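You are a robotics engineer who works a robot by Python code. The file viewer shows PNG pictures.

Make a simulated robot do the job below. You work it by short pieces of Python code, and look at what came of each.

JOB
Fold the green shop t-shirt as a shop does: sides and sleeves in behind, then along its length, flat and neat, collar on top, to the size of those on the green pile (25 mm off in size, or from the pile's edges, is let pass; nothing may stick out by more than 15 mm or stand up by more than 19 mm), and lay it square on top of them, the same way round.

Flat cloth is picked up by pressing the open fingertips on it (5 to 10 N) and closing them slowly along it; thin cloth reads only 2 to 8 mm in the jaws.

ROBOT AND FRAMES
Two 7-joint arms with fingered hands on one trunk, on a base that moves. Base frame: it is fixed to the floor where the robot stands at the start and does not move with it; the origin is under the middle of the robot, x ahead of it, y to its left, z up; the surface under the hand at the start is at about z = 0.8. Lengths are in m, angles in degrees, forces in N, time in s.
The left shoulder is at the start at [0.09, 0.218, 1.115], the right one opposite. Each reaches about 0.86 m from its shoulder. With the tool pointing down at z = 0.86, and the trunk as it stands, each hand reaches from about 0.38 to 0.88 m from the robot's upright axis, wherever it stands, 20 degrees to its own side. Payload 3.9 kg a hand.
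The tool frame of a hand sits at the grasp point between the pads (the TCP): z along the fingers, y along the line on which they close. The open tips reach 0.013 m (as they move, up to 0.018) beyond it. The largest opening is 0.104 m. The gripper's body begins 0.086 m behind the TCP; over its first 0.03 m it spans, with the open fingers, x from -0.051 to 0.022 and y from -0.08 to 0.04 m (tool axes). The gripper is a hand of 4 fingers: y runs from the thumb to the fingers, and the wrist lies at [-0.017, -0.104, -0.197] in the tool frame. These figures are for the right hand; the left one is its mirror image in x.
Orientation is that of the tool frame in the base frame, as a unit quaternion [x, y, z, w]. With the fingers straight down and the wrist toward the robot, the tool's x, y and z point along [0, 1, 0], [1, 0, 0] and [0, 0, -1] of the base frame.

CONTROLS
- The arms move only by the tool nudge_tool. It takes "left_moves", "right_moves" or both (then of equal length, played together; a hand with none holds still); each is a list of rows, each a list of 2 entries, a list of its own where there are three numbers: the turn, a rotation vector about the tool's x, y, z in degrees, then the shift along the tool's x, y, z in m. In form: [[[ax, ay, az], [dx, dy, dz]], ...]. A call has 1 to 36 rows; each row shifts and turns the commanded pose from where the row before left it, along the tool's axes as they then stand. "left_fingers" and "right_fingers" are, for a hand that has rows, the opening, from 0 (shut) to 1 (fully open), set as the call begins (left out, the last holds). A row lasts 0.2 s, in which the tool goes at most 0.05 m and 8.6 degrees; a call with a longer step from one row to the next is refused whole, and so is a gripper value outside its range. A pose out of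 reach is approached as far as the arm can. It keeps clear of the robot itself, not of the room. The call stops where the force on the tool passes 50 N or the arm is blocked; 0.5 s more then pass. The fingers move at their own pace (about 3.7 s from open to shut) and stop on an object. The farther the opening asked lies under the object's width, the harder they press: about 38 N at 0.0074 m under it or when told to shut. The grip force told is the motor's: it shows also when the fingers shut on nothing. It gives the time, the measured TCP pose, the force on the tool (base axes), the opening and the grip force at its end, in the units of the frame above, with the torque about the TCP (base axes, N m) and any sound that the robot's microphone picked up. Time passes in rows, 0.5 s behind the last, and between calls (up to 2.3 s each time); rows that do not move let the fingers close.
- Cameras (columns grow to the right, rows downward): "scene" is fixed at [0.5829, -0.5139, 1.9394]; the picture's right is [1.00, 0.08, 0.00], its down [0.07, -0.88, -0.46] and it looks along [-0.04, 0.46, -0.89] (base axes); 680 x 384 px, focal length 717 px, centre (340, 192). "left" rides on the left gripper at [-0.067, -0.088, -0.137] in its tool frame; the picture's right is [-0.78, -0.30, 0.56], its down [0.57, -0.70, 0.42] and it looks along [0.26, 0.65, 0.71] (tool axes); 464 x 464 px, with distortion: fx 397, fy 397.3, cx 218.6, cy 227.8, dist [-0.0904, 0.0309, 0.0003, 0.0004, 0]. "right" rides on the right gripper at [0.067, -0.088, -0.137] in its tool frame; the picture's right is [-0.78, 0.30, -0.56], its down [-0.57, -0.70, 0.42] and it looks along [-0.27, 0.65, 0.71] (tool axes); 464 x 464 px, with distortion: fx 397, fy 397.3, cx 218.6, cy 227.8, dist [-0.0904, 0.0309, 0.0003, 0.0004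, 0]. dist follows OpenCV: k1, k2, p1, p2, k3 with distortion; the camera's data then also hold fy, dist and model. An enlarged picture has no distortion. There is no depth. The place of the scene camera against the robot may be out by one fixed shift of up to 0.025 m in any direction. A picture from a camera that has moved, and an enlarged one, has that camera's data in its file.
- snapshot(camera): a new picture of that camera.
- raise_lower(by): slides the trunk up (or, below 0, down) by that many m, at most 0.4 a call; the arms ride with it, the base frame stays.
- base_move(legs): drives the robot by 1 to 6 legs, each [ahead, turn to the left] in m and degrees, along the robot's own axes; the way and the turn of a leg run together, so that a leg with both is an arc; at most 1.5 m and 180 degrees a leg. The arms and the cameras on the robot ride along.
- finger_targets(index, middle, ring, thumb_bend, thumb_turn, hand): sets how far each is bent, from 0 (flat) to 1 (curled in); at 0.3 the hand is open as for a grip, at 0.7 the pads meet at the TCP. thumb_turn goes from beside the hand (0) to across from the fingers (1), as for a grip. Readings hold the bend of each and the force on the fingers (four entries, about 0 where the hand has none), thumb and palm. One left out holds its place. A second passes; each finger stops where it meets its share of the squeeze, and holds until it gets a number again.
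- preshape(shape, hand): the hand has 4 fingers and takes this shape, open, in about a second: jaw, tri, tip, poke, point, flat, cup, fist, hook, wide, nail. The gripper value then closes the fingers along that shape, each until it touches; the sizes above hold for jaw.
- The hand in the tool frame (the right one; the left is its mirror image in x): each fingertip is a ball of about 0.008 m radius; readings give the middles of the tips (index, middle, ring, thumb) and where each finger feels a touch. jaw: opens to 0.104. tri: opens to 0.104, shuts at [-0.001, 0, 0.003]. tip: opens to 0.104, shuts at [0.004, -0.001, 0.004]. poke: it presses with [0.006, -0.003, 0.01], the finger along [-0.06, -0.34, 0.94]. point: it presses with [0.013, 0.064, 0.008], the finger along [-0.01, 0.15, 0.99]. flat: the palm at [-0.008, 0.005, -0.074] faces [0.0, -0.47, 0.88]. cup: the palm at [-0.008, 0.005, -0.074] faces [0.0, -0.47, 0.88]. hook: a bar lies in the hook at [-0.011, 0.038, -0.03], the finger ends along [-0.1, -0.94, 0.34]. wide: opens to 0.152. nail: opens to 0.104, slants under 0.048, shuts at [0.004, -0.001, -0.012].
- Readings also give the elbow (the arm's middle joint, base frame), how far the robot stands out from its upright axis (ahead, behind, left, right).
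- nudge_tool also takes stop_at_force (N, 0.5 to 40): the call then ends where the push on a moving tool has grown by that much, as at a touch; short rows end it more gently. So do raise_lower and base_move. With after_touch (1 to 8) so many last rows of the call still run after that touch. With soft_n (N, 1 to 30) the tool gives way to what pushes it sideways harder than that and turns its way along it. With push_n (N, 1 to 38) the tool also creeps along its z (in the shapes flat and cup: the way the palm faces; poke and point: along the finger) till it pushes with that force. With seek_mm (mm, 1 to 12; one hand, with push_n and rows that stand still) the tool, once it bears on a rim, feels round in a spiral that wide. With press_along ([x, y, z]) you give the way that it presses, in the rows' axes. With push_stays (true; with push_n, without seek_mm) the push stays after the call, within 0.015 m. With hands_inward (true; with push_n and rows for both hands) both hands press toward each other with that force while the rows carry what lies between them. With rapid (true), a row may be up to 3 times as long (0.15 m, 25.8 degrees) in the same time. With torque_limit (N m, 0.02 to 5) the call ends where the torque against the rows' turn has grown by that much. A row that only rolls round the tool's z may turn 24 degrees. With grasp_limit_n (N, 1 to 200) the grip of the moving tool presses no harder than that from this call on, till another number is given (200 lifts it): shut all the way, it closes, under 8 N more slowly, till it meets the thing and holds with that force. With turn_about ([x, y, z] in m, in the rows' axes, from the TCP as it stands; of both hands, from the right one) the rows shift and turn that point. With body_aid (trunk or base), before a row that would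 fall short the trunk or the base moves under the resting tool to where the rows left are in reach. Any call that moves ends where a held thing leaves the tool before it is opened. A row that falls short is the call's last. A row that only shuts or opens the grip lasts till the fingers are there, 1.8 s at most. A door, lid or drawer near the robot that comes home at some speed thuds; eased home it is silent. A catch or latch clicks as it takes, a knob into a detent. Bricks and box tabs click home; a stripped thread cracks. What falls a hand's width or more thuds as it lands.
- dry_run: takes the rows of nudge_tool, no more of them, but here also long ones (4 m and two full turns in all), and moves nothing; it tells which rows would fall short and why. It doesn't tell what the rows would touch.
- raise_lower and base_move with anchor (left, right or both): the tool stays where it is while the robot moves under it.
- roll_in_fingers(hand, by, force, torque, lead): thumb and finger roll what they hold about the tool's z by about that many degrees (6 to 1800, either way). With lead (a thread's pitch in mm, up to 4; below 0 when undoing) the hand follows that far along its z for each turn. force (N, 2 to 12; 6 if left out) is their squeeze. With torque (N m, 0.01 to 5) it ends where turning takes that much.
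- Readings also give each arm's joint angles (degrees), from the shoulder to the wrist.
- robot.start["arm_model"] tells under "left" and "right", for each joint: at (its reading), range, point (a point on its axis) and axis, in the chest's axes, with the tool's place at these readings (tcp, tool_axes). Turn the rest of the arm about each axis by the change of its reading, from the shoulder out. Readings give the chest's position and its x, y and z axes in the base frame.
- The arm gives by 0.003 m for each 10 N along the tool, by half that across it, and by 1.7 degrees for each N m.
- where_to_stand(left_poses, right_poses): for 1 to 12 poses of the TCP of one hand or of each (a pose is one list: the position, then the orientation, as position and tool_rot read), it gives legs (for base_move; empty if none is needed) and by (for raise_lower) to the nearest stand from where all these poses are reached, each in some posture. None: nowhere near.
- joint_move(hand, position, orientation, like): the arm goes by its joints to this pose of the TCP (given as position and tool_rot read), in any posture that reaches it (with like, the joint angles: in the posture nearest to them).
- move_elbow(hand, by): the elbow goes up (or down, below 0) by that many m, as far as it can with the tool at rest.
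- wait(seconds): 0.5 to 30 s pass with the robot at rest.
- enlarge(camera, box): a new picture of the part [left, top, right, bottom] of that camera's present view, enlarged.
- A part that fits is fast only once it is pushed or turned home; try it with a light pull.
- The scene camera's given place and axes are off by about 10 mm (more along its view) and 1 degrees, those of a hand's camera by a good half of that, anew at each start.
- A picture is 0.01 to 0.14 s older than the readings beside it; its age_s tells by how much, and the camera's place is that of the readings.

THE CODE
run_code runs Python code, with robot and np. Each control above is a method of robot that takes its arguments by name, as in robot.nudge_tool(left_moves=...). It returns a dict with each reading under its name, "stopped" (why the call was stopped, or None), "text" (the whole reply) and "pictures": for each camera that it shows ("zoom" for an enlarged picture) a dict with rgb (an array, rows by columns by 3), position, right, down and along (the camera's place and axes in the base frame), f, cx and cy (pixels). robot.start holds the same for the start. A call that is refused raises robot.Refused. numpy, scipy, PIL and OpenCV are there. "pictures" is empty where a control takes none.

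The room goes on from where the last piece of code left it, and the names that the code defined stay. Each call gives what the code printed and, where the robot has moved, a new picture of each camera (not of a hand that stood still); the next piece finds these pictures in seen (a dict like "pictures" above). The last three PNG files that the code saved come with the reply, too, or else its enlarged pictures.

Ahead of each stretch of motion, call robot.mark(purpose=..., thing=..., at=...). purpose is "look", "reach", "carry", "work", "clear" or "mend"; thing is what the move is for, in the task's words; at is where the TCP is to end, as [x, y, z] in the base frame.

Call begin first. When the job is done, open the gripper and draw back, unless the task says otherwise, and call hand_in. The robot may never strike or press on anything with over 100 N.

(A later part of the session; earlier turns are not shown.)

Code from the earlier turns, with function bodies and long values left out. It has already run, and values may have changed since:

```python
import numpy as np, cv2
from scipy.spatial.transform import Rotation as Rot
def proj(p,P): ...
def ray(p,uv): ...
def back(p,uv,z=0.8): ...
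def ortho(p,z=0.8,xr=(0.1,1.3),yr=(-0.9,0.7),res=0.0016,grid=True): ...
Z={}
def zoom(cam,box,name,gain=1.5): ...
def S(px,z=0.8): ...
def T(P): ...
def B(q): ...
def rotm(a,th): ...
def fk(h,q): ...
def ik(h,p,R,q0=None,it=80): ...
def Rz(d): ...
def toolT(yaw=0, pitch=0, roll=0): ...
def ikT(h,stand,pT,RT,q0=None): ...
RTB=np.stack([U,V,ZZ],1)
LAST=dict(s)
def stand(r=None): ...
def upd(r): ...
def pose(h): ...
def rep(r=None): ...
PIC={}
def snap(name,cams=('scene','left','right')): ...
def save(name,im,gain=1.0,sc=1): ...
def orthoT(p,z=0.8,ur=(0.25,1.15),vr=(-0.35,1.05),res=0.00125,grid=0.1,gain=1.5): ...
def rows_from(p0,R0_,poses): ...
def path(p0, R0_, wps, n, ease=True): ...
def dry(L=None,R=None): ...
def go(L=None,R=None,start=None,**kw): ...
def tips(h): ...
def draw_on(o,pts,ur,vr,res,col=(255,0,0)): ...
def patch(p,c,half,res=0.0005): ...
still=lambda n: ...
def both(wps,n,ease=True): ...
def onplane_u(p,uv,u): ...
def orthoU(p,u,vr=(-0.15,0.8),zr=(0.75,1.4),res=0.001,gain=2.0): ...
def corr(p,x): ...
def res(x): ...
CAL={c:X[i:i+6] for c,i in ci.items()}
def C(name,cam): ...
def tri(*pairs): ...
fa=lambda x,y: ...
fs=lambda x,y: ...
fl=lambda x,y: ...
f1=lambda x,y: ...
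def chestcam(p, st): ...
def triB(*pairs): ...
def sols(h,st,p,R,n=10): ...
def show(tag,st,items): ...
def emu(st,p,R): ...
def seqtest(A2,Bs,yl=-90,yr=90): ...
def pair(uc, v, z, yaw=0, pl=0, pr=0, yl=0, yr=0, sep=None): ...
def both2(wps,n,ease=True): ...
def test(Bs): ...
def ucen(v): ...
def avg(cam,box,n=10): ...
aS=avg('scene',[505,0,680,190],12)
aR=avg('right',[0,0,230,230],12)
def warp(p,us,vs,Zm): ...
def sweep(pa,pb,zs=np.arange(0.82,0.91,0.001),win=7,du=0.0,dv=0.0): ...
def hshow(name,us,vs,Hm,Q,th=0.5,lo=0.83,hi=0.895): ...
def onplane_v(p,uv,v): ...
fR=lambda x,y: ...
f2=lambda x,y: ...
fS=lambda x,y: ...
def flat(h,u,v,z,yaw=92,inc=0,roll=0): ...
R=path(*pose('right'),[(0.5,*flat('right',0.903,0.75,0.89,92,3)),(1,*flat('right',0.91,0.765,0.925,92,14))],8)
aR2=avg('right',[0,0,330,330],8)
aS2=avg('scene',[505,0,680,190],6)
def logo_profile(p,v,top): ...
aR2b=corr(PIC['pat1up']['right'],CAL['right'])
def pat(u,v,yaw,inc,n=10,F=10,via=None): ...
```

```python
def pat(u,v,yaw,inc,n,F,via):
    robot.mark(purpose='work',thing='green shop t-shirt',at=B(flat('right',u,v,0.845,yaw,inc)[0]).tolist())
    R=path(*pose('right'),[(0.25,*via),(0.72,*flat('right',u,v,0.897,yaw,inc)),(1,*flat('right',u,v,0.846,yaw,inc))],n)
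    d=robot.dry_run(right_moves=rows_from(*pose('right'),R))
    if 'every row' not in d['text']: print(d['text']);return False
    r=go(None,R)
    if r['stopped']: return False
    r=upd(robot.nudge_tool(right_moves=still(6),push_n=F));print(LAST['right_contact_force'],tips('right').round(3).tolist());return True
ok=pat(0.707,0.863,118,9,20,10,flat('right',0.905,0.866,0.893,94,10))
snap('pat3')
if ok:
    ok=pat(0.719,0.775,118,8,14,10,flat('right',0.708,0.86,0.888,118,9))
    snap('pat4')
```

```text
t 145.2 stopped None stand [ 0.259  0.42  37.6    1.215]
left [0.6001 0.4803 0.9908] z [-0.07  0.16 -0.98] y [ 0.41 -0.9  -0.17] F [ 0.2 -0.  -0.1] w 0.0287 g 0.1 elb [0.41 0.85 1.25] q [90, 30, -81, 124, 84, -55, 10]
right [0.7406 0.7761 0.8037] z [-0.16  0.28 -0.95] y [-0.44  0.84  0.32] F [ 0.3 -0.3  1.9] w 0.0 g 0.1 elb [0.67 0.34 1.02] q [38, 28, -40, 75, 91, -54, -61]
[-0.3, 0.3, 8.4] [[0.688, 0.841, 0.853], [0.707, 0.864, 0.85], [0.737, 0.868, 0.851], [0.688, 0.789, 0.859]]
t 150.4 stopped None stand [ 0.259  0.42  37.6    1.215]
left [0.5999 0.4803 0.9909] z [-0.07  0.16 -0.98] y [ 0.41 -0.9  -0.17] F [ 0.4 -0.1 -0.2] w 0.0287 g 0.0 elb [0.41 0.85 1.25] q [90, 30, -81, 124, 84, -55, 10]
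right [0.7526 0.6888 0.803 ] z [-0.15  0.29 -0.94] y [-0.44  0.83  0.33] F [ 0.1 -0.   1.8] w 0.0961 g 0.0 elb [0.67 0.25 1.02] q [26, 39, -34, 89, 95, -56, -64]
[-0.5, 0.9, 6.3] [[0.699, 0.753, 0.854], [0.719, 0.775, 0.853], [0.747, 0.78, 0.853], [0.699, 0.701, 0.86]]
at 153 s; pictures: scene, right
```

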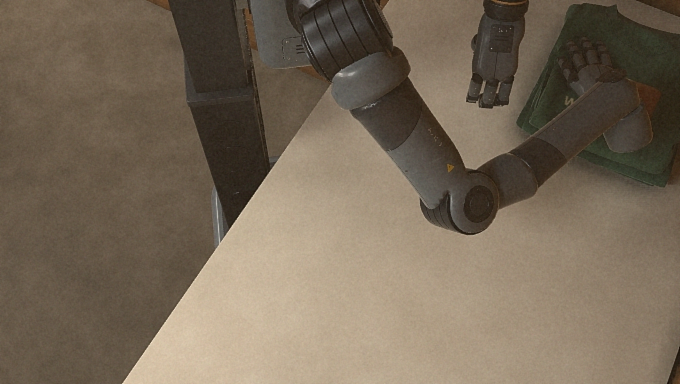

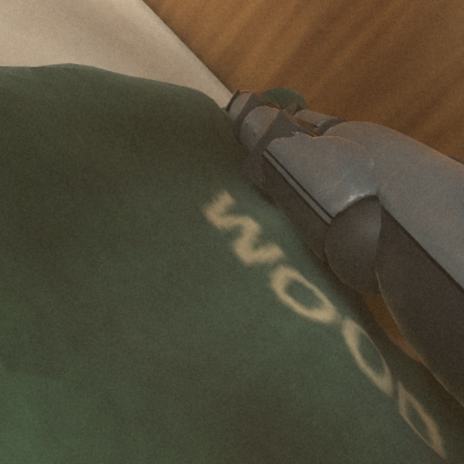

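```python
def camfor(h,p,R_):
    ref=PIC['m1'][h];Rr=Rot.from_quat(LAST[h+'_tool_rot']).as_matrix();cur=C('pat4',h)
    M=Rr.T@np.stack([cur['right'],cur['down'],cur['along']],1);o=Rr.T@(cur['position']-np.array(LAST[h+'_position']))
    Rb=RTB@R_;q=dict(cur);q['position']=B(p)+Rb@o;q['right'],q['down'],q['along']=(Rb@M).T;return q
cs=B([[0.68,0.555,0.85],[0.955,0.56,0.85],[0.955,0.91,0.85],[0.66,0.91,0.85]])
for p,o in[((0.90,0.60,1.10),(88,-10)),((0.90,0.55,1.12),(90,-10)),((0.90,0.55,1.15),(92,-15)),((0.88,0.50,1.12),(90,-5)),((0.88,0.28,1.0),(85,18)),((0.86,0.25,1.0),(85,20))]:
    c=camfor('right',p,toolT(*o));print(p,o,proj(c,cs).round().astype(int).tolist(),ikT('right',stand(),p,toolT(*o),LAST['right_joint angles'])[1].round(3))
```

```text
(0.9, 0.6, 1.1) (88, -10) [[-169, 248], [122, 398], [244, 151], [61, 10]] 0.0
(0.9, 0.55, 1.12) (90, -10) [[-109, 204], [138, 353], [254, 141], [91, 6]] 0.0
(0.9, 0.55, 1.15) (92, -15) [[-77, 189], [141, 335], [266, 136], [113, 0]] 0.0
(0.88, 0.5, 1.12) (90, -5) [[-68, 197], [163, 341], [257, 149], [106, 25]] 0.0
(0.88, 0.28, 1.0) (85, 18) [[-1, 93], [204, 228], [218, 126], [90, 28]] 0.0
(0.86, 0.25, 1.0) (85, 20) [[23, 104], [212, 230], [219, 136], [98, 43]] 0.0
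at 153 s; pictures: none, as the robot has not moved
```

```python
robot.mark(purpose='clear',thing='green shop t-shirt',at=B([0.86,0.25,1.0]).tolist())
R=path(*pose('right'),[(0.2,*flat('right',0.72,0.772,0.895,118,9)),(1,(0.90,0.55,1.12),toolT(90,-10))],18)
d=dry(None,R)
if 'every row' in d['text']:
    go(None,R);snap('m2')
    aR3=avg('right',[0,0,330,400],10);save('t1',aR3['rgb'],2.2,2.2)
    save('o1',orthoT(aR3,0.855,(0.6,1.02),(0.5,0.98),0.0005,0.05,2.2))
```

```text
every row is in reach
right fingertips at the last pose, as now bent (base frame): [[1.074, 0.23, 1.125], [1.104, 0.226, 1.118], [1.126, 0.207, 1.123], [1.043, 0.206, 1.154]]
t 158.2 stopped None stand [ 0.259  0.42  37.6    1.215]
left [0.6001 0.4805 0.9907] z [-0.08  0.16 -0.98] y [ 0.41 -0.9  -0.17] F [0.5 0.1 0. ] w 0.0287 g 0.1 elb [0.41 0.85 1.25] q [90, 30, -81, 124, 84, -55, 10]
right [0.8998 0.5551 1.1193] z [-0.   -0.19 -0.98] y [-0.    0.98 -0.19] F [-0.3  0.1  0. ] w 0.0 g 0.1 elb [0.74 0.22 1.19] q [53, 67, -25, 98, 92, -91, -16]
at 158 s; pictures: scene, right, t1.png, o1.png
```

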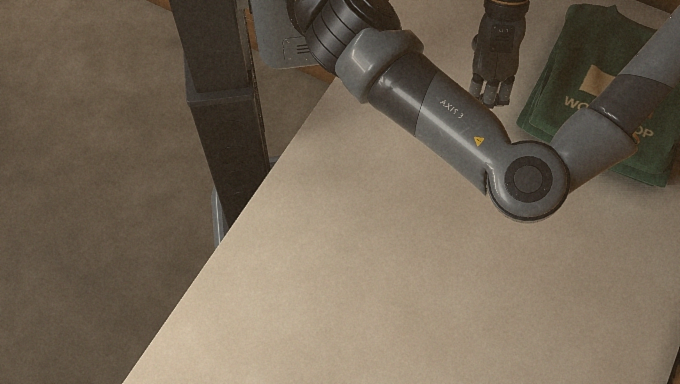

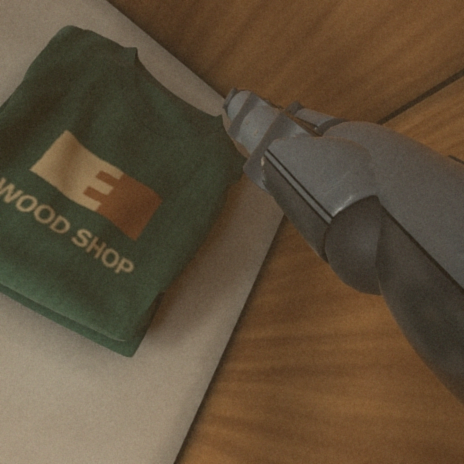

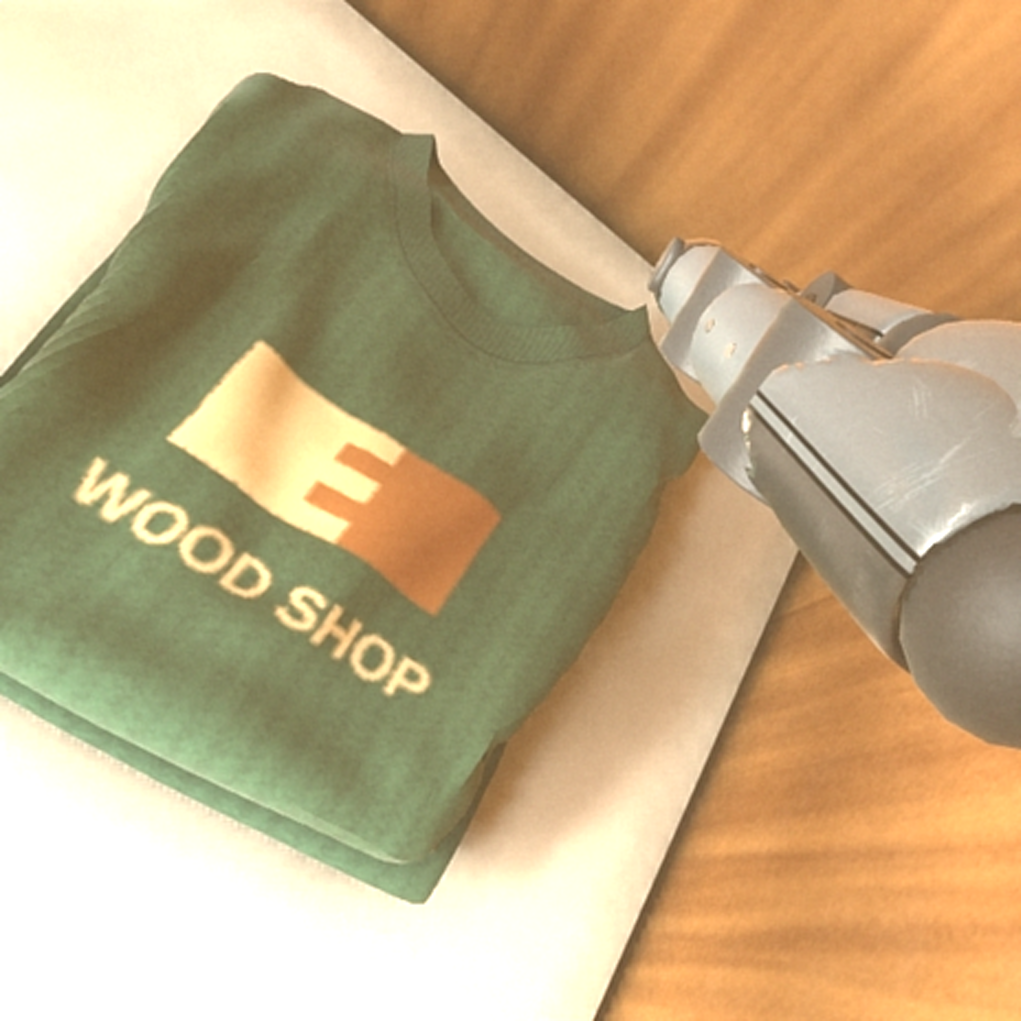

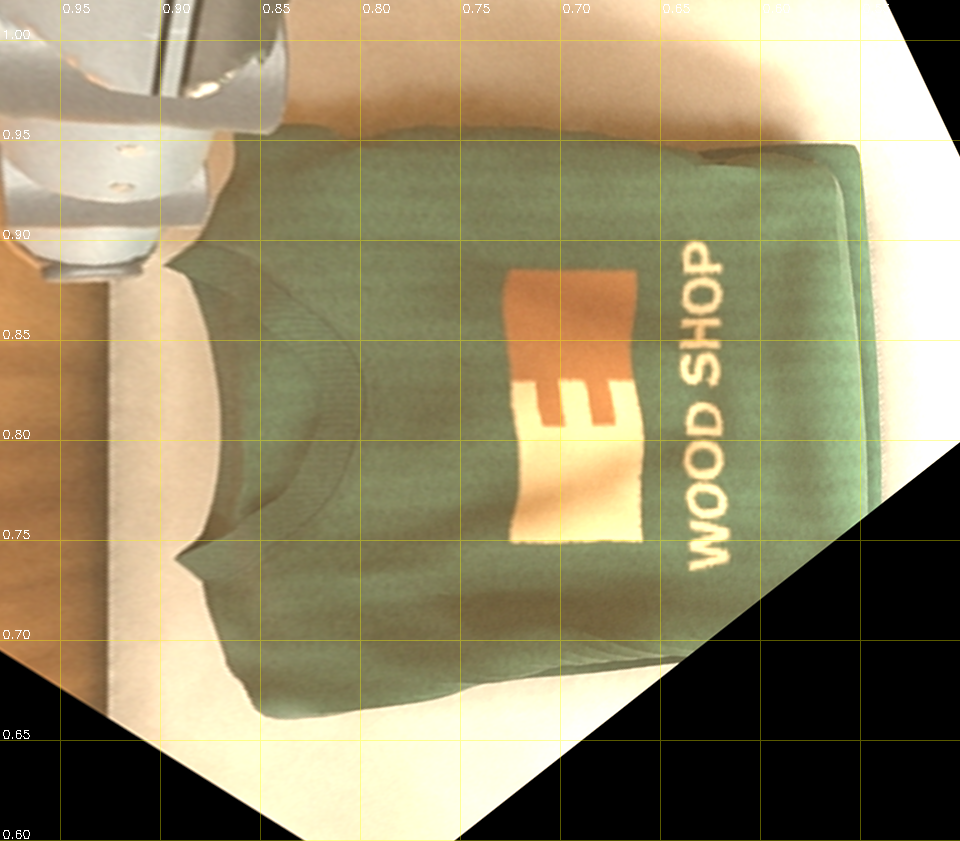

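```python
aS3=avg('scene',[505,0,680,190],8)
o1=orthoT(aS3,0.848,(0.62,0.80),(0.5,0.98),0.0004,0.02,2.0);o0=orthoT(corr(Z['z_pile'],CAL['scene']),0.83,(0.62,0.80),(0.5,0.98),0.0004,0.02,2.0)
o2=orthoT(aS,0.852,(0.62,0.80),(0.5,0.98),0.0004,0.02,2.0)
save('o1',np.vstack([o1,o2,o0]))
a=avg('right',[110,80,270,370],8)
save('o2',np.vstack([orthoT(a,0.85,(0.86,1.0),(0.5,0.98),0.0004,0.02,2.2),orthoT(aR,0.856,(0.86,1.0),(0.5,0.98),0.0004,0.02,2.2)]))
```

```text
at 158 s; pictures: o1.png, o2.png
```

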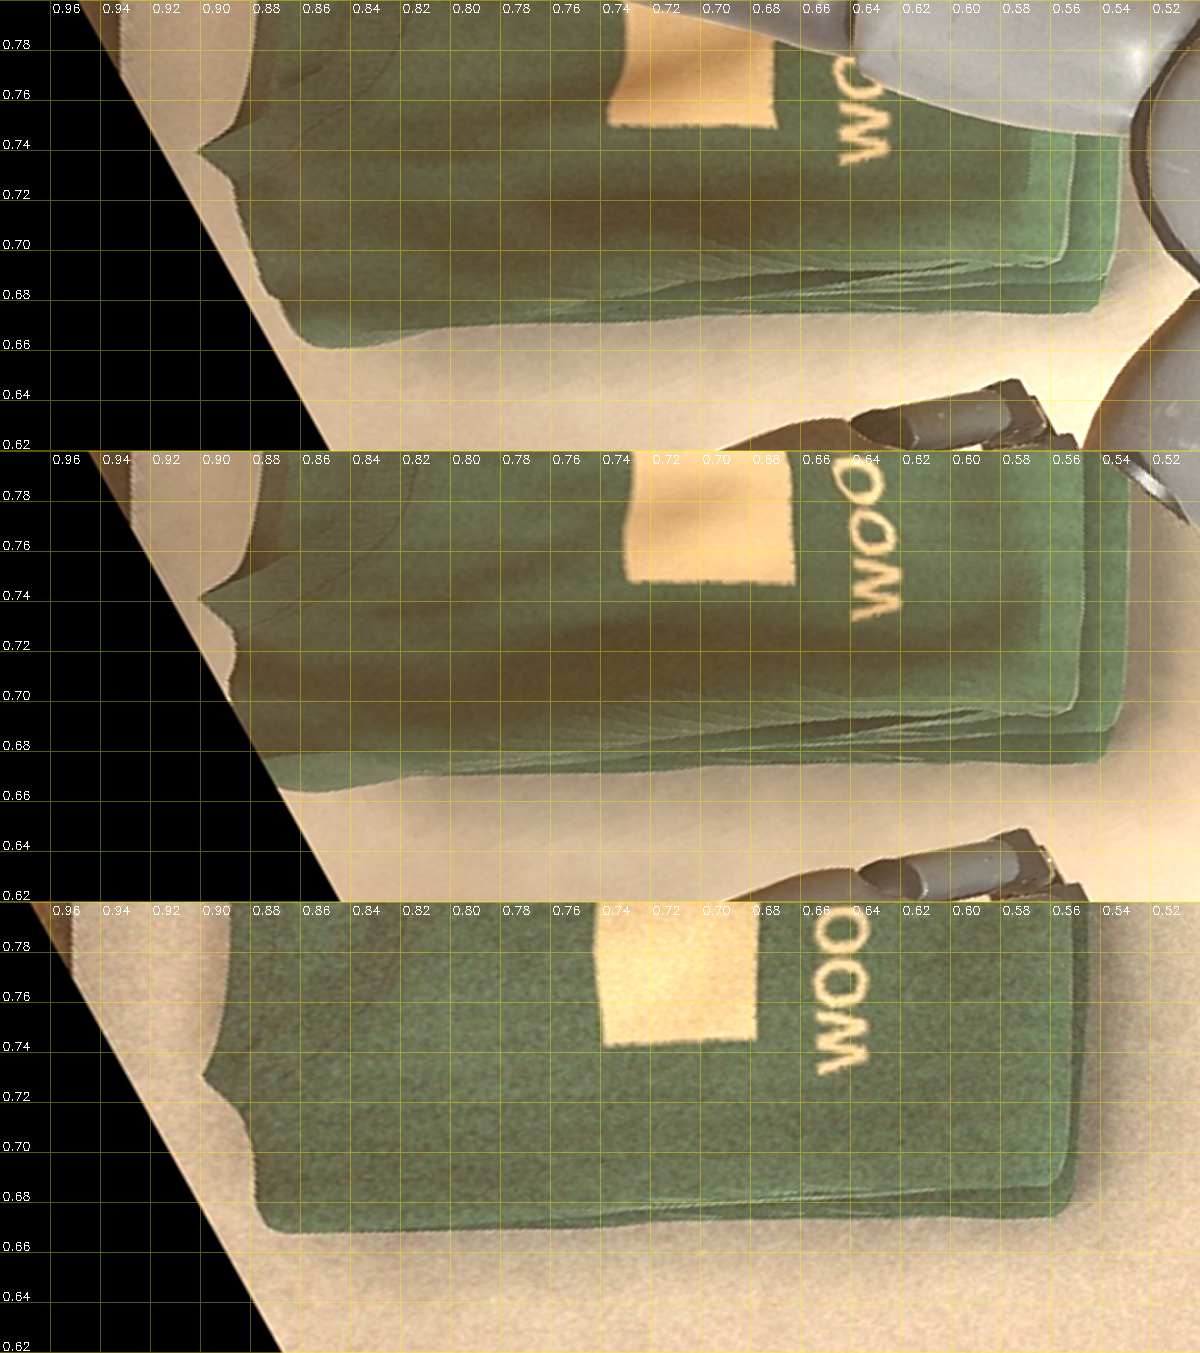

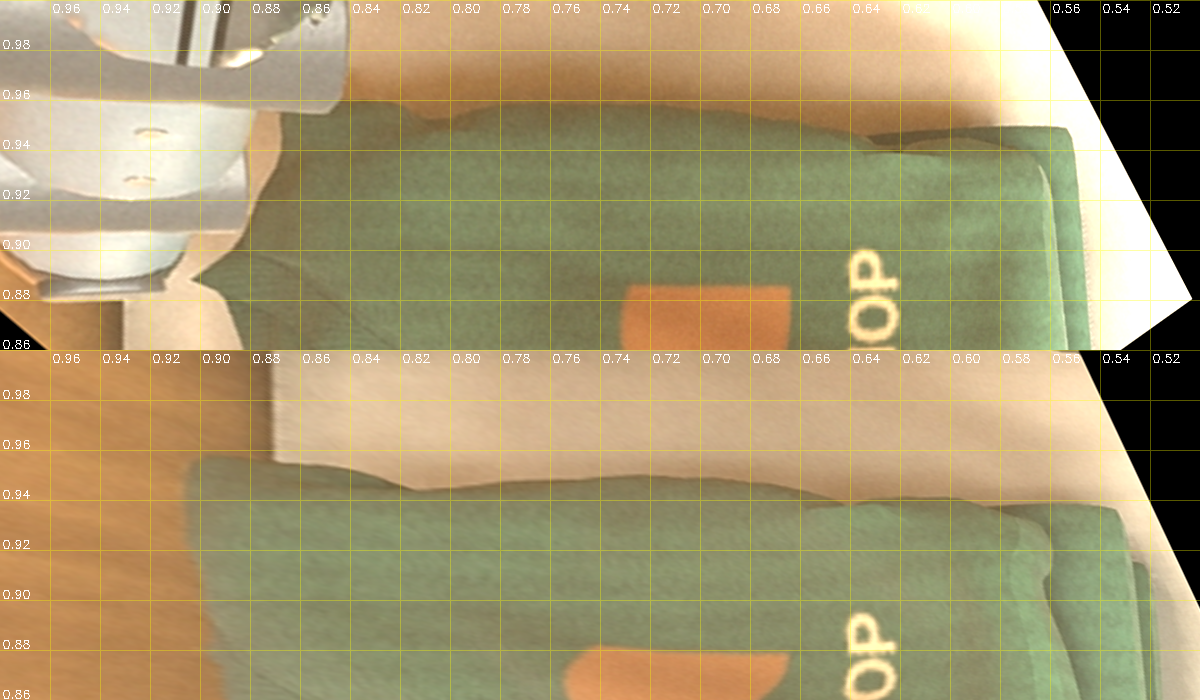

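```python
aS4=avg('scene',[520,0,680,110],14);aR4=avg('right',[0,10,250,260],14)
best=None
for du in(-0.002,-0.001,0,0.001,0.002):
    us,vs,Hm,Q=sweep(aS4,aR4,np.arange(0.835,0.885,0.002),du=du);print(du,Q[Q>-1].mean())
    if best is None or Q[Q>-1].mean()>best[0]:best=(Q[Q>-1].mean(),du)
us,vs,Hm,Q=sweep(aS4,aR4,np.arange(0.83,0.89,0.001),du=best[1],win=7);hshow('h1',us,vs,Hm,Q,0.5)
save('t1',aR4['rgb'],2.3,2.2)
```

```text
-0.002 0.51217294
-0.001 0.535302
0 0.5592591
0.001 0.5766652
0.002 0.5804048
at 158 s; pictures: h1.png, t1.png
```

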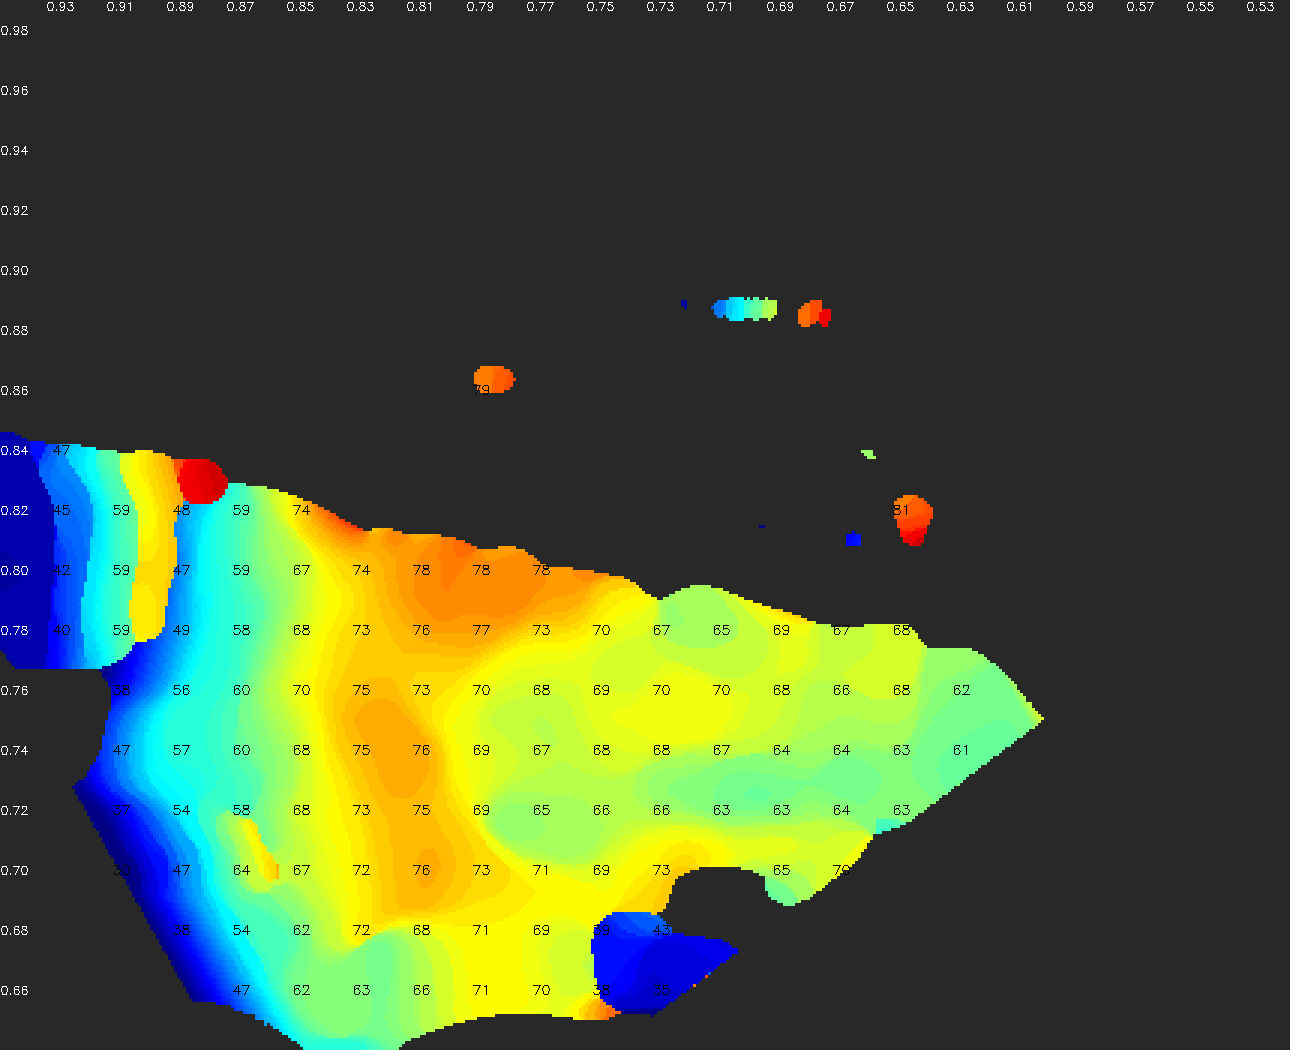

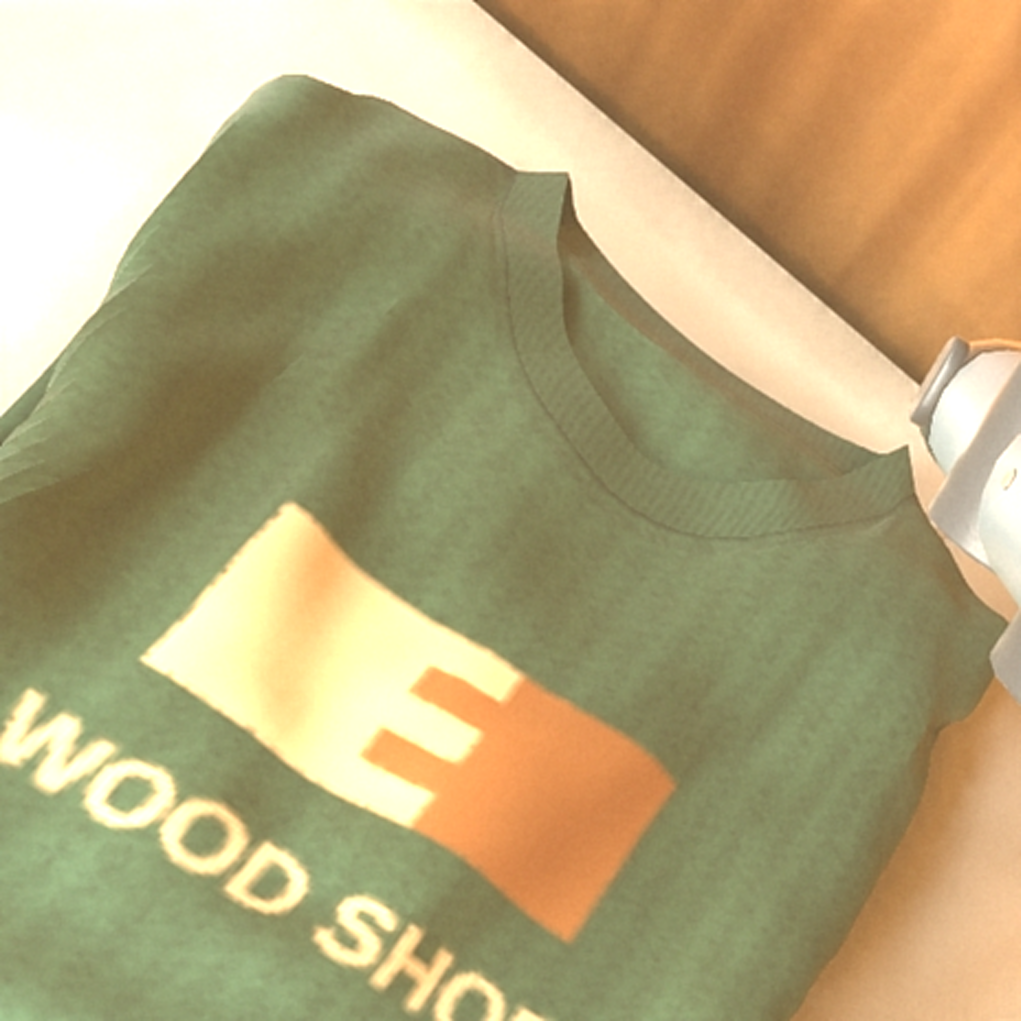

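```python
IDX=np.array([0.0152,0.0908,-0.0189]);RING=np.array(LAST['left_fingertips'][2]);print(LAST['left_fingertips'])
def rp(u,v,z,yaw=62,inc=35):
    R_=toolT(yaw,28.1-inc);return np.array([u,v,z])-R_@IDX,R_
def lp(u,v,z,yaw=-85,tilt=38):
    R_=toolT(yaw,-tilt);return np.array([u,v,z])-R_@RING,R_
def elbowcheck(L):
    Bs=stand();q=LAST['left_joint angles']
    for P_,R_ in L[2::3]+L[-1:]:
        q,e,pts=ikT('left',Bs,P_,R_,q)
        sh,wr=pts[1],pts[5];D=np.linalg.norm(wr-sh);a=(0.291**2-0.353**2+D*D)/(2*D);n=(wr-sh)/D
        print(round(e,3),q.round().astype(int).tolist(),pts[3].round(2),wr.round(2),'max elbow v',round((sh+a*n)[1]+np.sqrt(0.291**2-a*a)*np.sqrt(1-n[1]**2),3))
L=path(*pose('left'),[(0.4,*lp(0.675,0.62,0.97,-78,28)),(0.78,*lp(0.643,0.825,0.90)),(1,*lp(0.642,0.843,0.854))],22)
R=path(*pose('right'),[(0.75,*rp(0.979,0.835,0.915)),(1,*rp(0.979,0.843,0.853))],22)
dry(L,R);elbowcheck(L)
print([ (R[-1][0]+R[-1][1]@np.array(t)).round(3).tolist() for t in [[0.0152,0.0908,-0.0189],[-0.0103,0.1012,-0.014],[-0.0375,0.0942,-0.0203],[0.0457,0.053,-0.0447],[-0.017,-0.104,-0.197],[-0.051,0.0,-0.1]]])
```

```text
[[-0.0086, 0.0206, 0.0043], [0.0108, 0.0213, 0.0039], [0.0318, 0.0218, -0.0001], [-0.0005, -0.0228, 0.0029]]
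every row is in reach
left fingertips at the last pose, as now bent (base frame): [[0.895, 0.518, 0.851], [0.913, 0.511, 0.85], [0.932, 0.502, 0.853], [0.915, 0.548, 0.879]]
right fingertips at the last pose, as now bent (base frame): [[1.245, 0.364, 0.857], [1.27, 0.349, 0.851], [1.28, 0.322, 0.857], [1.201, 0.362, 0.884]]
0.0 [91, 30, -81, 120, 90, -58, 2] [0.41 0.85 1.26] [0.61 0.56 1.21] max elbow v 0.851
0.0 [93, 31, -81, 114, 95, -64, -10] [0.4  0.85 1.26] [0.64 0.59 1.21] max elbow v 0.854
0.0 [93, 34, -83, 110, 98, -70, -22] [0.39 0.86 1.27] [0.66 0.63 1.2 ] max elbow v 0.864
0.0 [90, 44, -87, 111, 96, -72, -36] [0.35 0.89 1.27] [0.65 0.72 1.18] max elbow v 0.897
0.0 [86, 51, -92, 108, 91, -70, -48] [0.32 0.91 1.26] [0.63 0.8  1.14] max elbow v 0.916
0.0 [84, 51, -94, 105, 88, -68, -51] [0.32 0.91 1.24] [0.63 0.81 1.11] max elbow v 0.917
0.0 [82, 49, -96, 103, 86, -66, -52] [0.32 0.91 1.23] [0.63 0.82 1.09] max elbow v 0.915
0.0 [82, 49, -96, 103, 86, -66, -52] [0.32 0.91 1.23] [0.63 0.82 1.09] max elbow v 0.915
[[0.979, 0.843, 0.853], [1.006, 0.84, 0.847], [1.027, 0.821, 0.854], [0.936, 0.827, 0.883], [0.927, 0.676, 1.053], [1.0, 0.741, 0.944]]
at 158 s; pictures: scene
```

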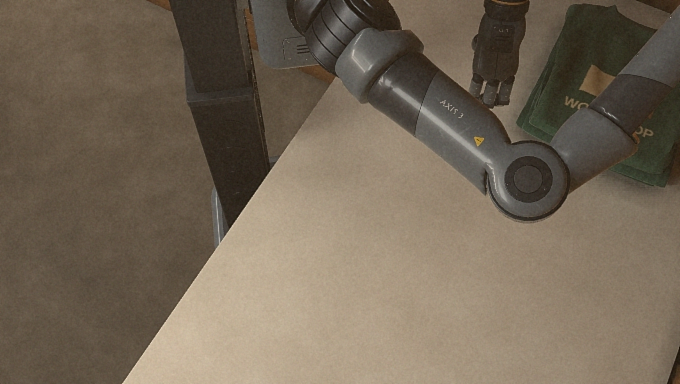

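```python
def lp(u,v,z,yaw=-90,tilt=47):
    R_=toolT(yaw,-tilt);return np.array([u,v,z])-R_@RING,R_
L=path(*pose('left'),[(0.4,*lp(0.675,0.62,0.97,-80,32)),(0.78,*lp(0.646,0.825,0.90)),(1,*lp(0.643,0.843,0.854))],22)
d=dry(L,R);elbowcheck(L)
robot.mark(purpose='reach',thing='green shop t-shirt',at=B(L[-1][0]).tolist())
if 'every row' in d['text']:
    go(L,R);snap('tk0')
    a=avg('left',[130,180,400,464],4);b=avg('right',[100,0,340,240],4);c=avg('scene',[530,0,650,80],4)
    save('t1',np.hstack([a['rgb']*2.4,b['rgb']*2.2]),1,2);save('t2',c['rgb'],2.0,2)
```

```text
every row is in reach
left fingertips at the last pose, as now bent (base frame): [[0.897, 0.521, 0.851], [0.915, 0.512, 0.85], [0.932, 0.502, 0.853], [0.918, 0.544, 0.884]]
right fingertips at the last pose, as now bent (base frame): [[1.245, 0.364, 0.857], [1.27, 0.349, 0.851], [1.28, 0.322, 0.857], [1.201, 0.362, 0.884]]
0.0 [92, 30, -81, 119, 90, -59, 1] [0.41 0.85 1.26] [0.61 0.56 1.21] max elbow v 0.849
0.0 [94, 30, -82, 114, 96, -65, -10] [0.41 0.84 1.27] [0.64 0.58 1.21] max elbow v 0.849
0.0 [95, 32, -84, 109, 98, -72, -22] [0.4  0.85 1.28] [0.66 0.62 1.2 ] max elbow v 0.856
0.0 [93, 41, -90, 111, 93, -74, -35] [0.37 0.88 1.28] [0.65 0.69 1.18] max elbow v 0.888
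0.0 [90, 48, -97, 110, 85, -72, -46] [0.34 0.9  1.27] [0.63 0.76 1.14] max elbow v 0.91
0.0 [88, 47, -100, 108, 80, -70, -47] [0.33 0.9  1.25] [0.63 0.78 1.11] max elbow v 0.911
0.0 [86, 46, -101, 106, 78, -68, -48] [0.34 0.9  1.24] [0.63 0.79 1.09] max elbow v 0.91
0.0 [85, 46, -102, 105, 78, -67, -48] [0.34 0.9  1.24] [0.63 0.79 1.08] max elbow v 0.909
t 163.1 stopped None stand [ 0.259  0.42  37.6    1.216]
left [0.6094 0.8581 0.8687] z [-0.    0.73 -0.68] y [ 0.01 -0.68 -0.73] F [ 0.9  0.4 -0.3] w 0.0287 g 0.1 elb [0.33 0.91 1.24] q [84, 46, -101, 106, 77, -68, -47]
right [0.9507 0.754  0.8446] z [-0.05 -0.11 -0.99] y [ 0.47  0.88 -0.12] F [-0.4  0.   0.2] w 0.0 g 0.1 elb [0.7  0.41 1.11] q [59, 26, -51, 48, 59, -53, 3]
at 163 s; pictures: scene, right, left, t1.png, t2.png
```

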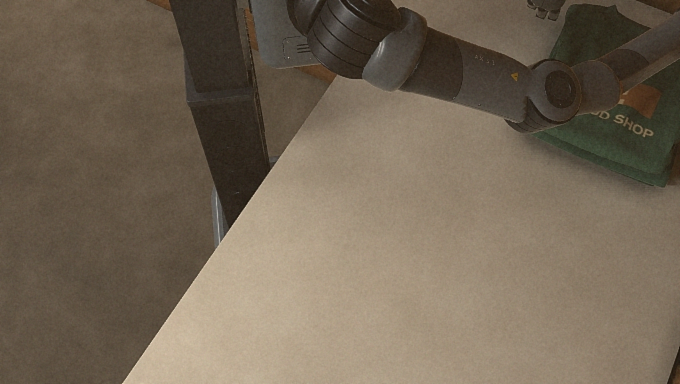

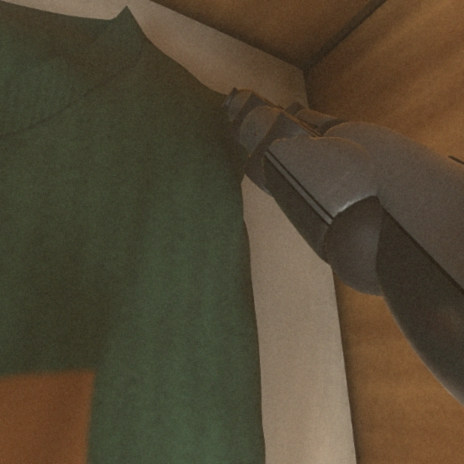

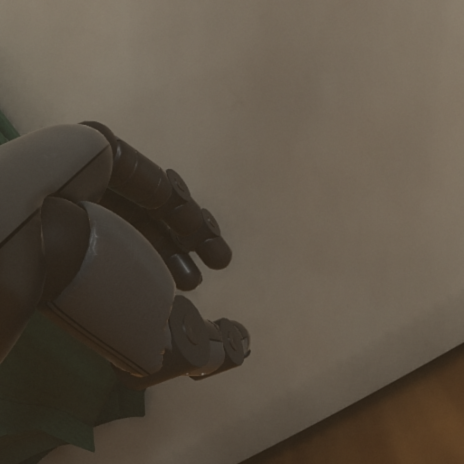

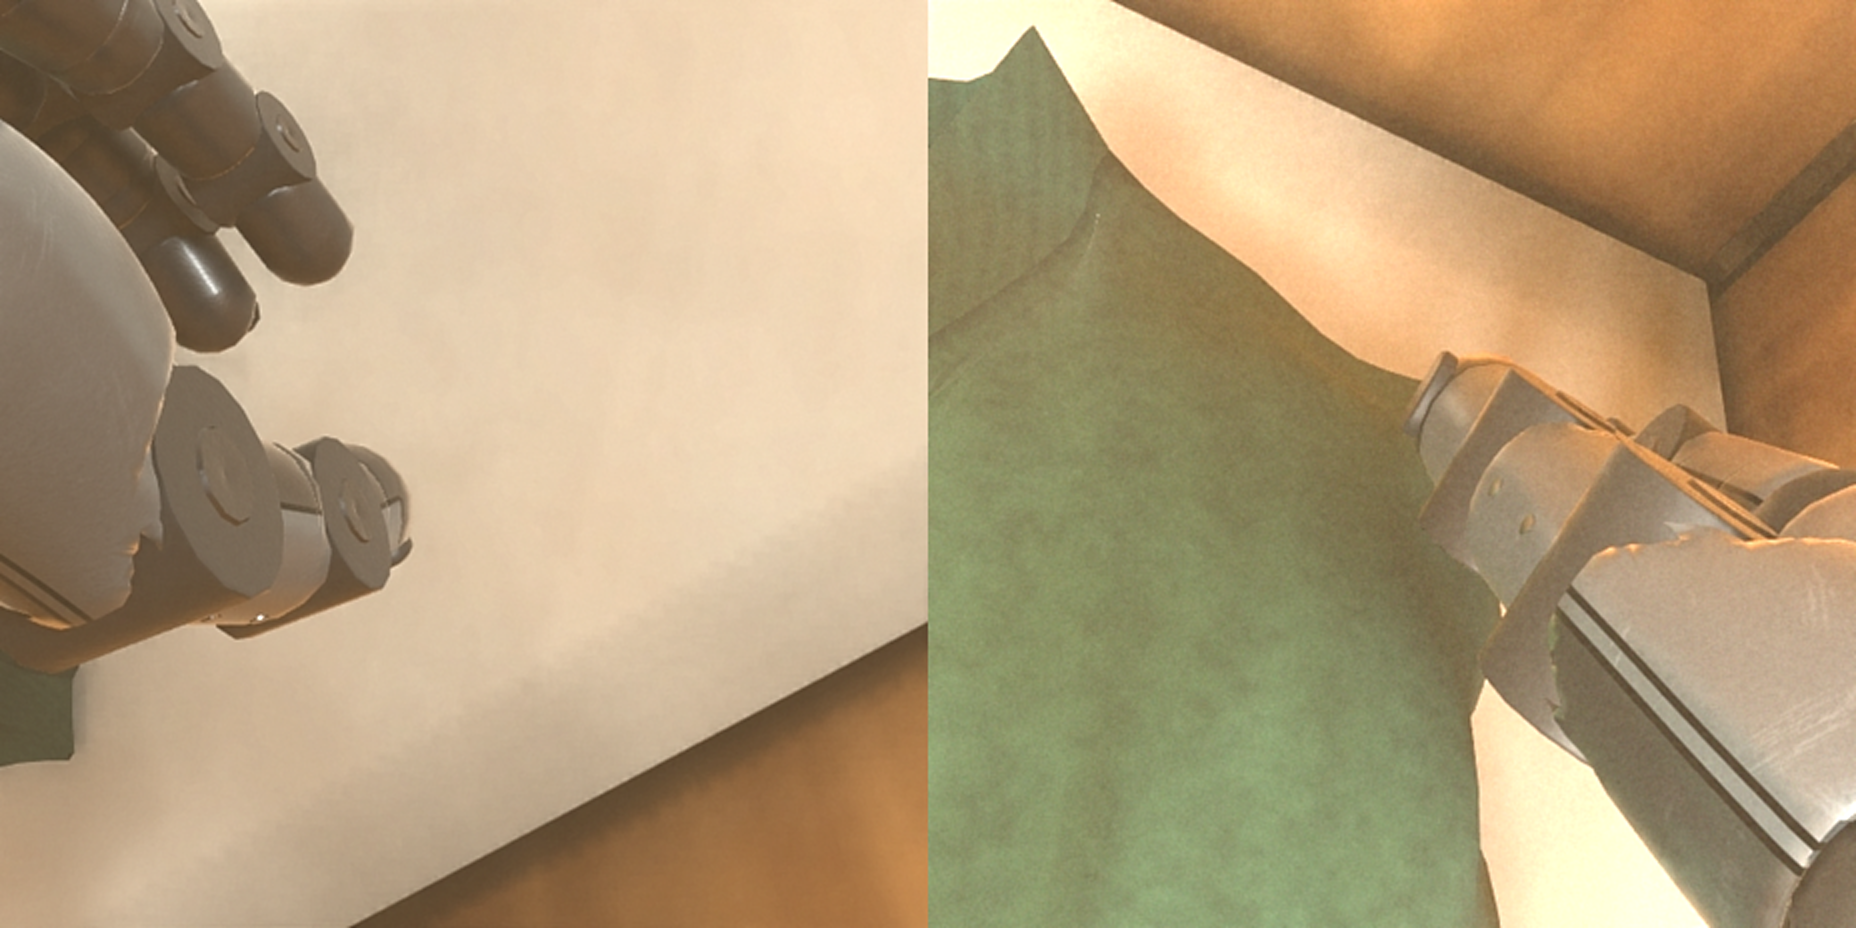

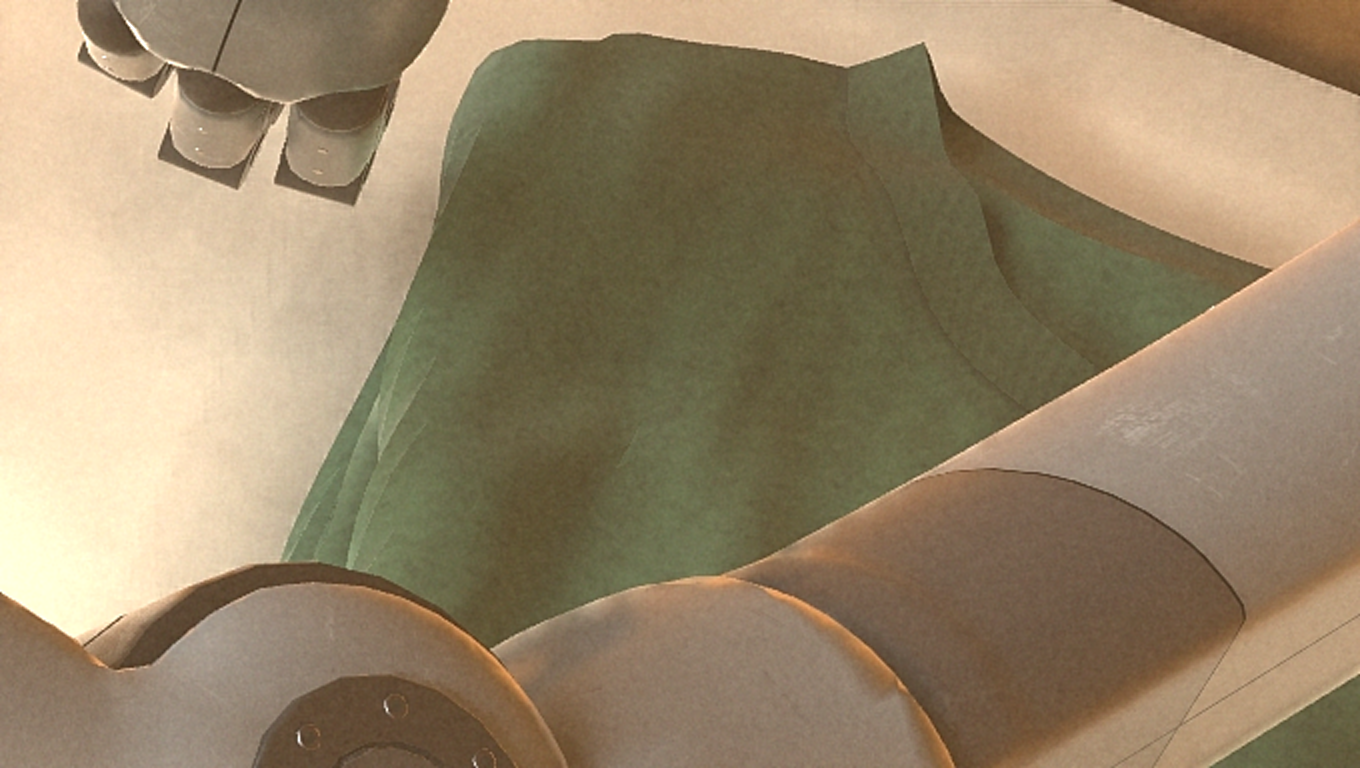

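```python
pl=C('tk0','left');pr=C('tk0','right');print(T(pl['position']),T(pr['position']))
print('pile collar tip would be at',proj(pl,B([0.7298,0.9076,0.821])),' ours',proj(pl,B([0.741,0.90,0.85])))
print('our tip',tri((pl,(94.5,452)),(c,(924/2,43/2))),'other',T(back(pl,[(145,415)],0.822)))
a=avg('left',[0,330,190,464],6);save('t1',a['rgb'],2.6,2)
b=avg('right',[0,0,464,464],6)
save('o2',np.vstack([orthoT(b,z,(0.88,1.0),(0.62,0.98),0.0004,0.02,2.4) for z in(0.845,0.855)]+[orthoT(aR3,z,(0.88,1.0),(0.62,0.98),0.0004,0.02,2.4) for z in(0.845,0.855)]))
print(tips('left').round(3),tips('right').round(3))
```

```text
[0.54408019 0.82430571 1.03240278] [0.85818186 0.71438168 0.99397703]
pile collar tip would be at [126.32568655 420.32054193]  ours [ 87.47877184 450.29688023]
our tip (array([0.7404, 0.9038, 0.8467]), np.float64(0.0007)) other [[0.71470995 0.91053089 0.822     ]]
[[0.601 0.847 0.851]
 [0.62  0.846 0.85 ]
 [0.641 0.843 0.853]
 [0.609 0.876 0.883]] [[0.982 0.848 0.857]
 [1.011 0.843 0.851]
 [1.032 0.823 0.856]
 [0.942 0.827 0.885]]
at 163 s; pictures: t1.png, o2.png
```

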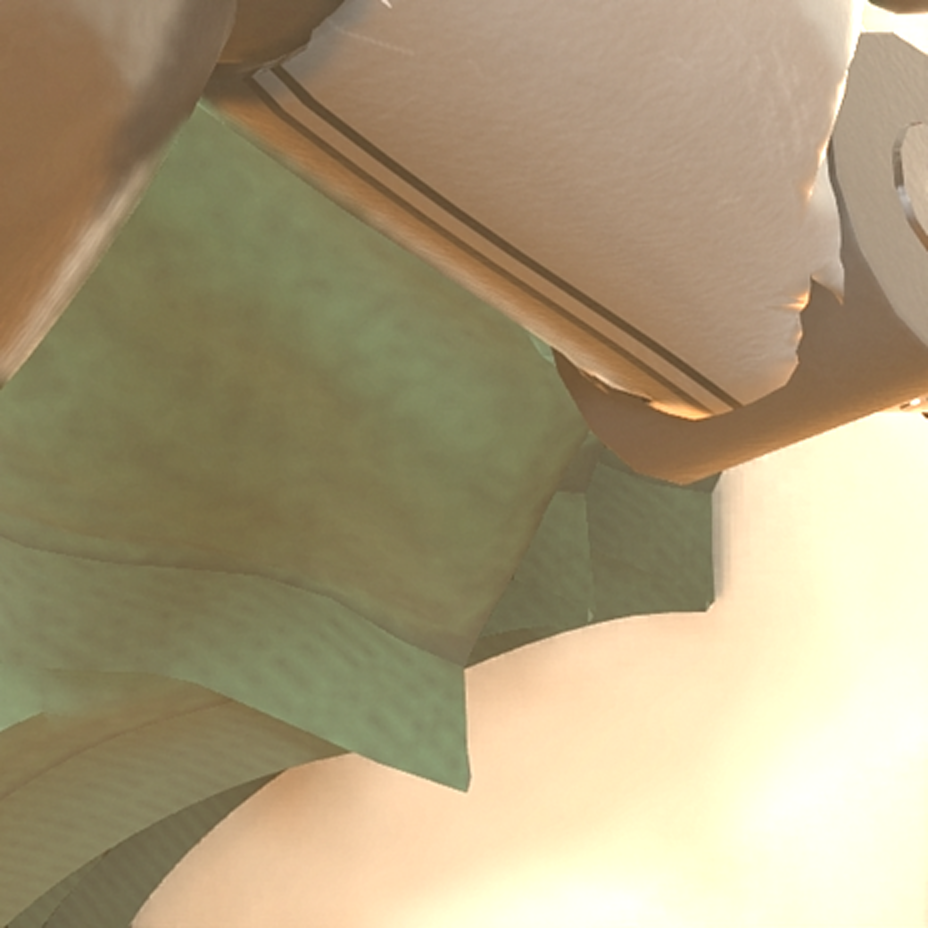

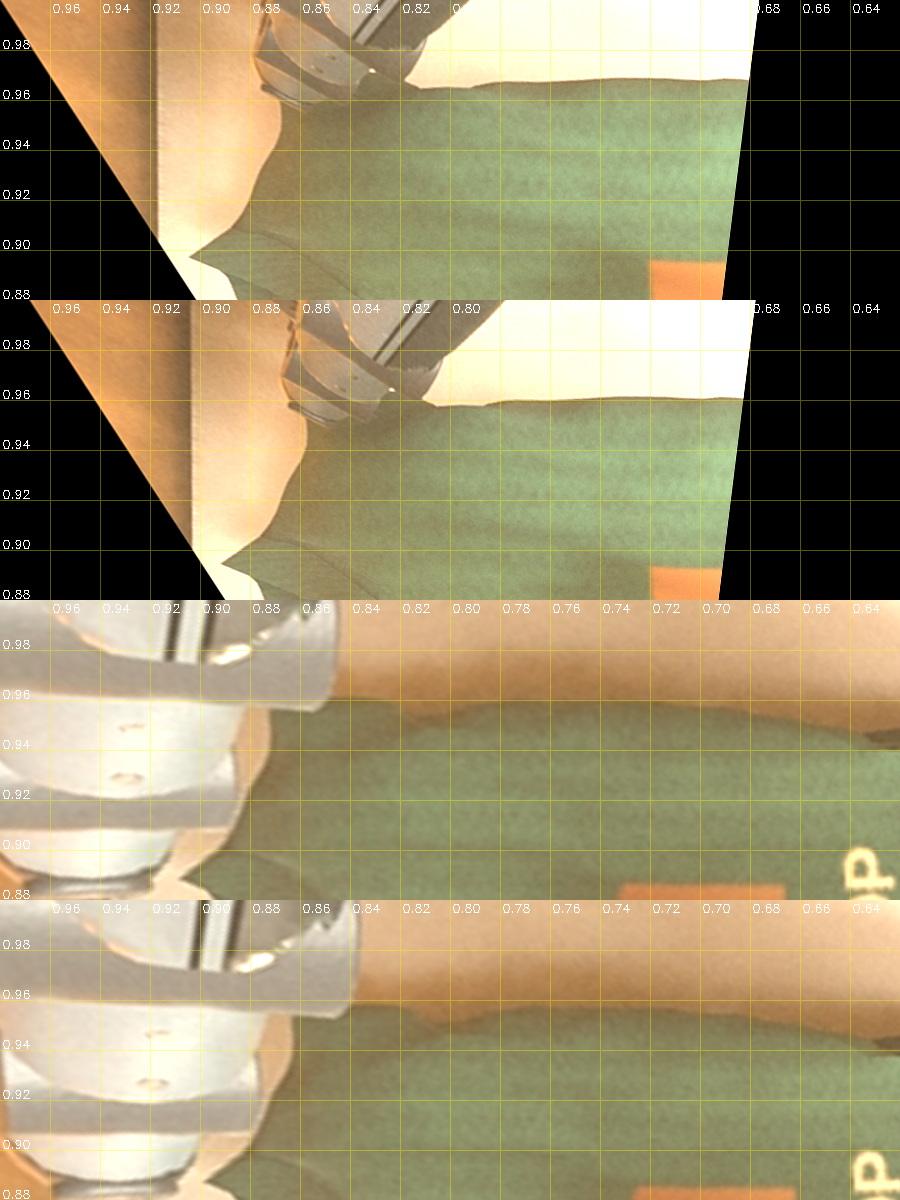

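```python
robot.mark(purpose='work',thing='green shop t-shirt',at=B(lp(0.668,0.843,0.851)[0]).tolist())
L=path(*pose('left'),[(1,*lp(0.668,0.843,0.851))],8)
R=path(*pose('right'),[(0.5,*rp(0.971,0.845,0.853)),(1,*rp(0.960,0.845,0.850))],8)
go(L,R);snap('tk1');print(tips('left').round(3),tips('right').round(3))
c1=avg('scene',[530,0,650,80],4);b1=avg('right',[0,0,330,330],4)
L=path(*pose('left'),[(0.5,*lp(0.648,0.842,0.856)),(1,*lp(0.640,0.83,0.885))],9)
R=path(*pose('right'),[(0.5,*rp(0.982,0.843,0.857)),(1,*rp(0.992,0.80,0.885))],9)
go(L,R);snap('tk2')
c2=avg('scene',[530,0,650,80],6);b2=avg('right',[0,0,330,330],6)
save('t1',np.hstack([c1['rgb'],c2['rgb']]),2.0,1.4);save('t2',np.hstack([b1['rgb'],b2['rgb']]),2.3,2)
save('o1',np.vstack([orthoT(x,0.85,(0.63,0.78),(0.68,0.96),0.0003,0.01,2.2) for x in(c,c2)]))
```

```text
t 164.8 stopped None stand [ 0.259  0.42  37.6    1.216]
left [0.6357 0.858  0.8675] z [-0.    0.73 -0.68] y [-0.   -0.68 -0.73] F [ 0.7  0.2 -0.3] w 0.0287 g 0.1 elb [0.35 0.89 1.23] q [84, 42, -100, 99, 79, -68, -50]
right [0.9304 0.7566 0.8427] z [-0.06 -0.1  -0.99] y [ 0.47  0.88 -0.12] F [-0.1  0.   0.4] w 0.0 g 0.1 elb [0.7  0.39 1.1 ] q [56, 28, -51, 55, 56, -54, 8]
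[[0.627 0.847 0.85 ]
 [0.647 0.846 0.849]
 [0.668 0.843 0.852]
 [0.635 0.876 0.882]] [[0.962 0.85  0.856]
 [0.991 0.846 0.85 ]
 [1.012 0.826 0.855]
 [0.922 0.829 0.883]]
t 170.7 stopped None stand [ 0.259  0.42  37.6    1.216]
left [0.6087 0.8452 0.9005] z [ 0.    0.73 -0.68] y [ 0.   -0.68 -0.73] F [ 1.   0.4 -0.3] w 0.0287 g 0.0 elb [0.33 0.91 1.25] q [87, 48, -99, 110, 79, -71, -46]
right [0.9618 0.7111 0.8769] z [-0.06 -0.1  -0.99] y [ 0.47  0.88 -0.12] F [0.1 0.  0.2] w 0.0 g 0.1 elb [0.72 0.36 1.11] q [54, 36, -47, 62, 59, -58, 4]
at 171 s; pictures: scene, right, left, t1.png, t2.png, o1.png
```

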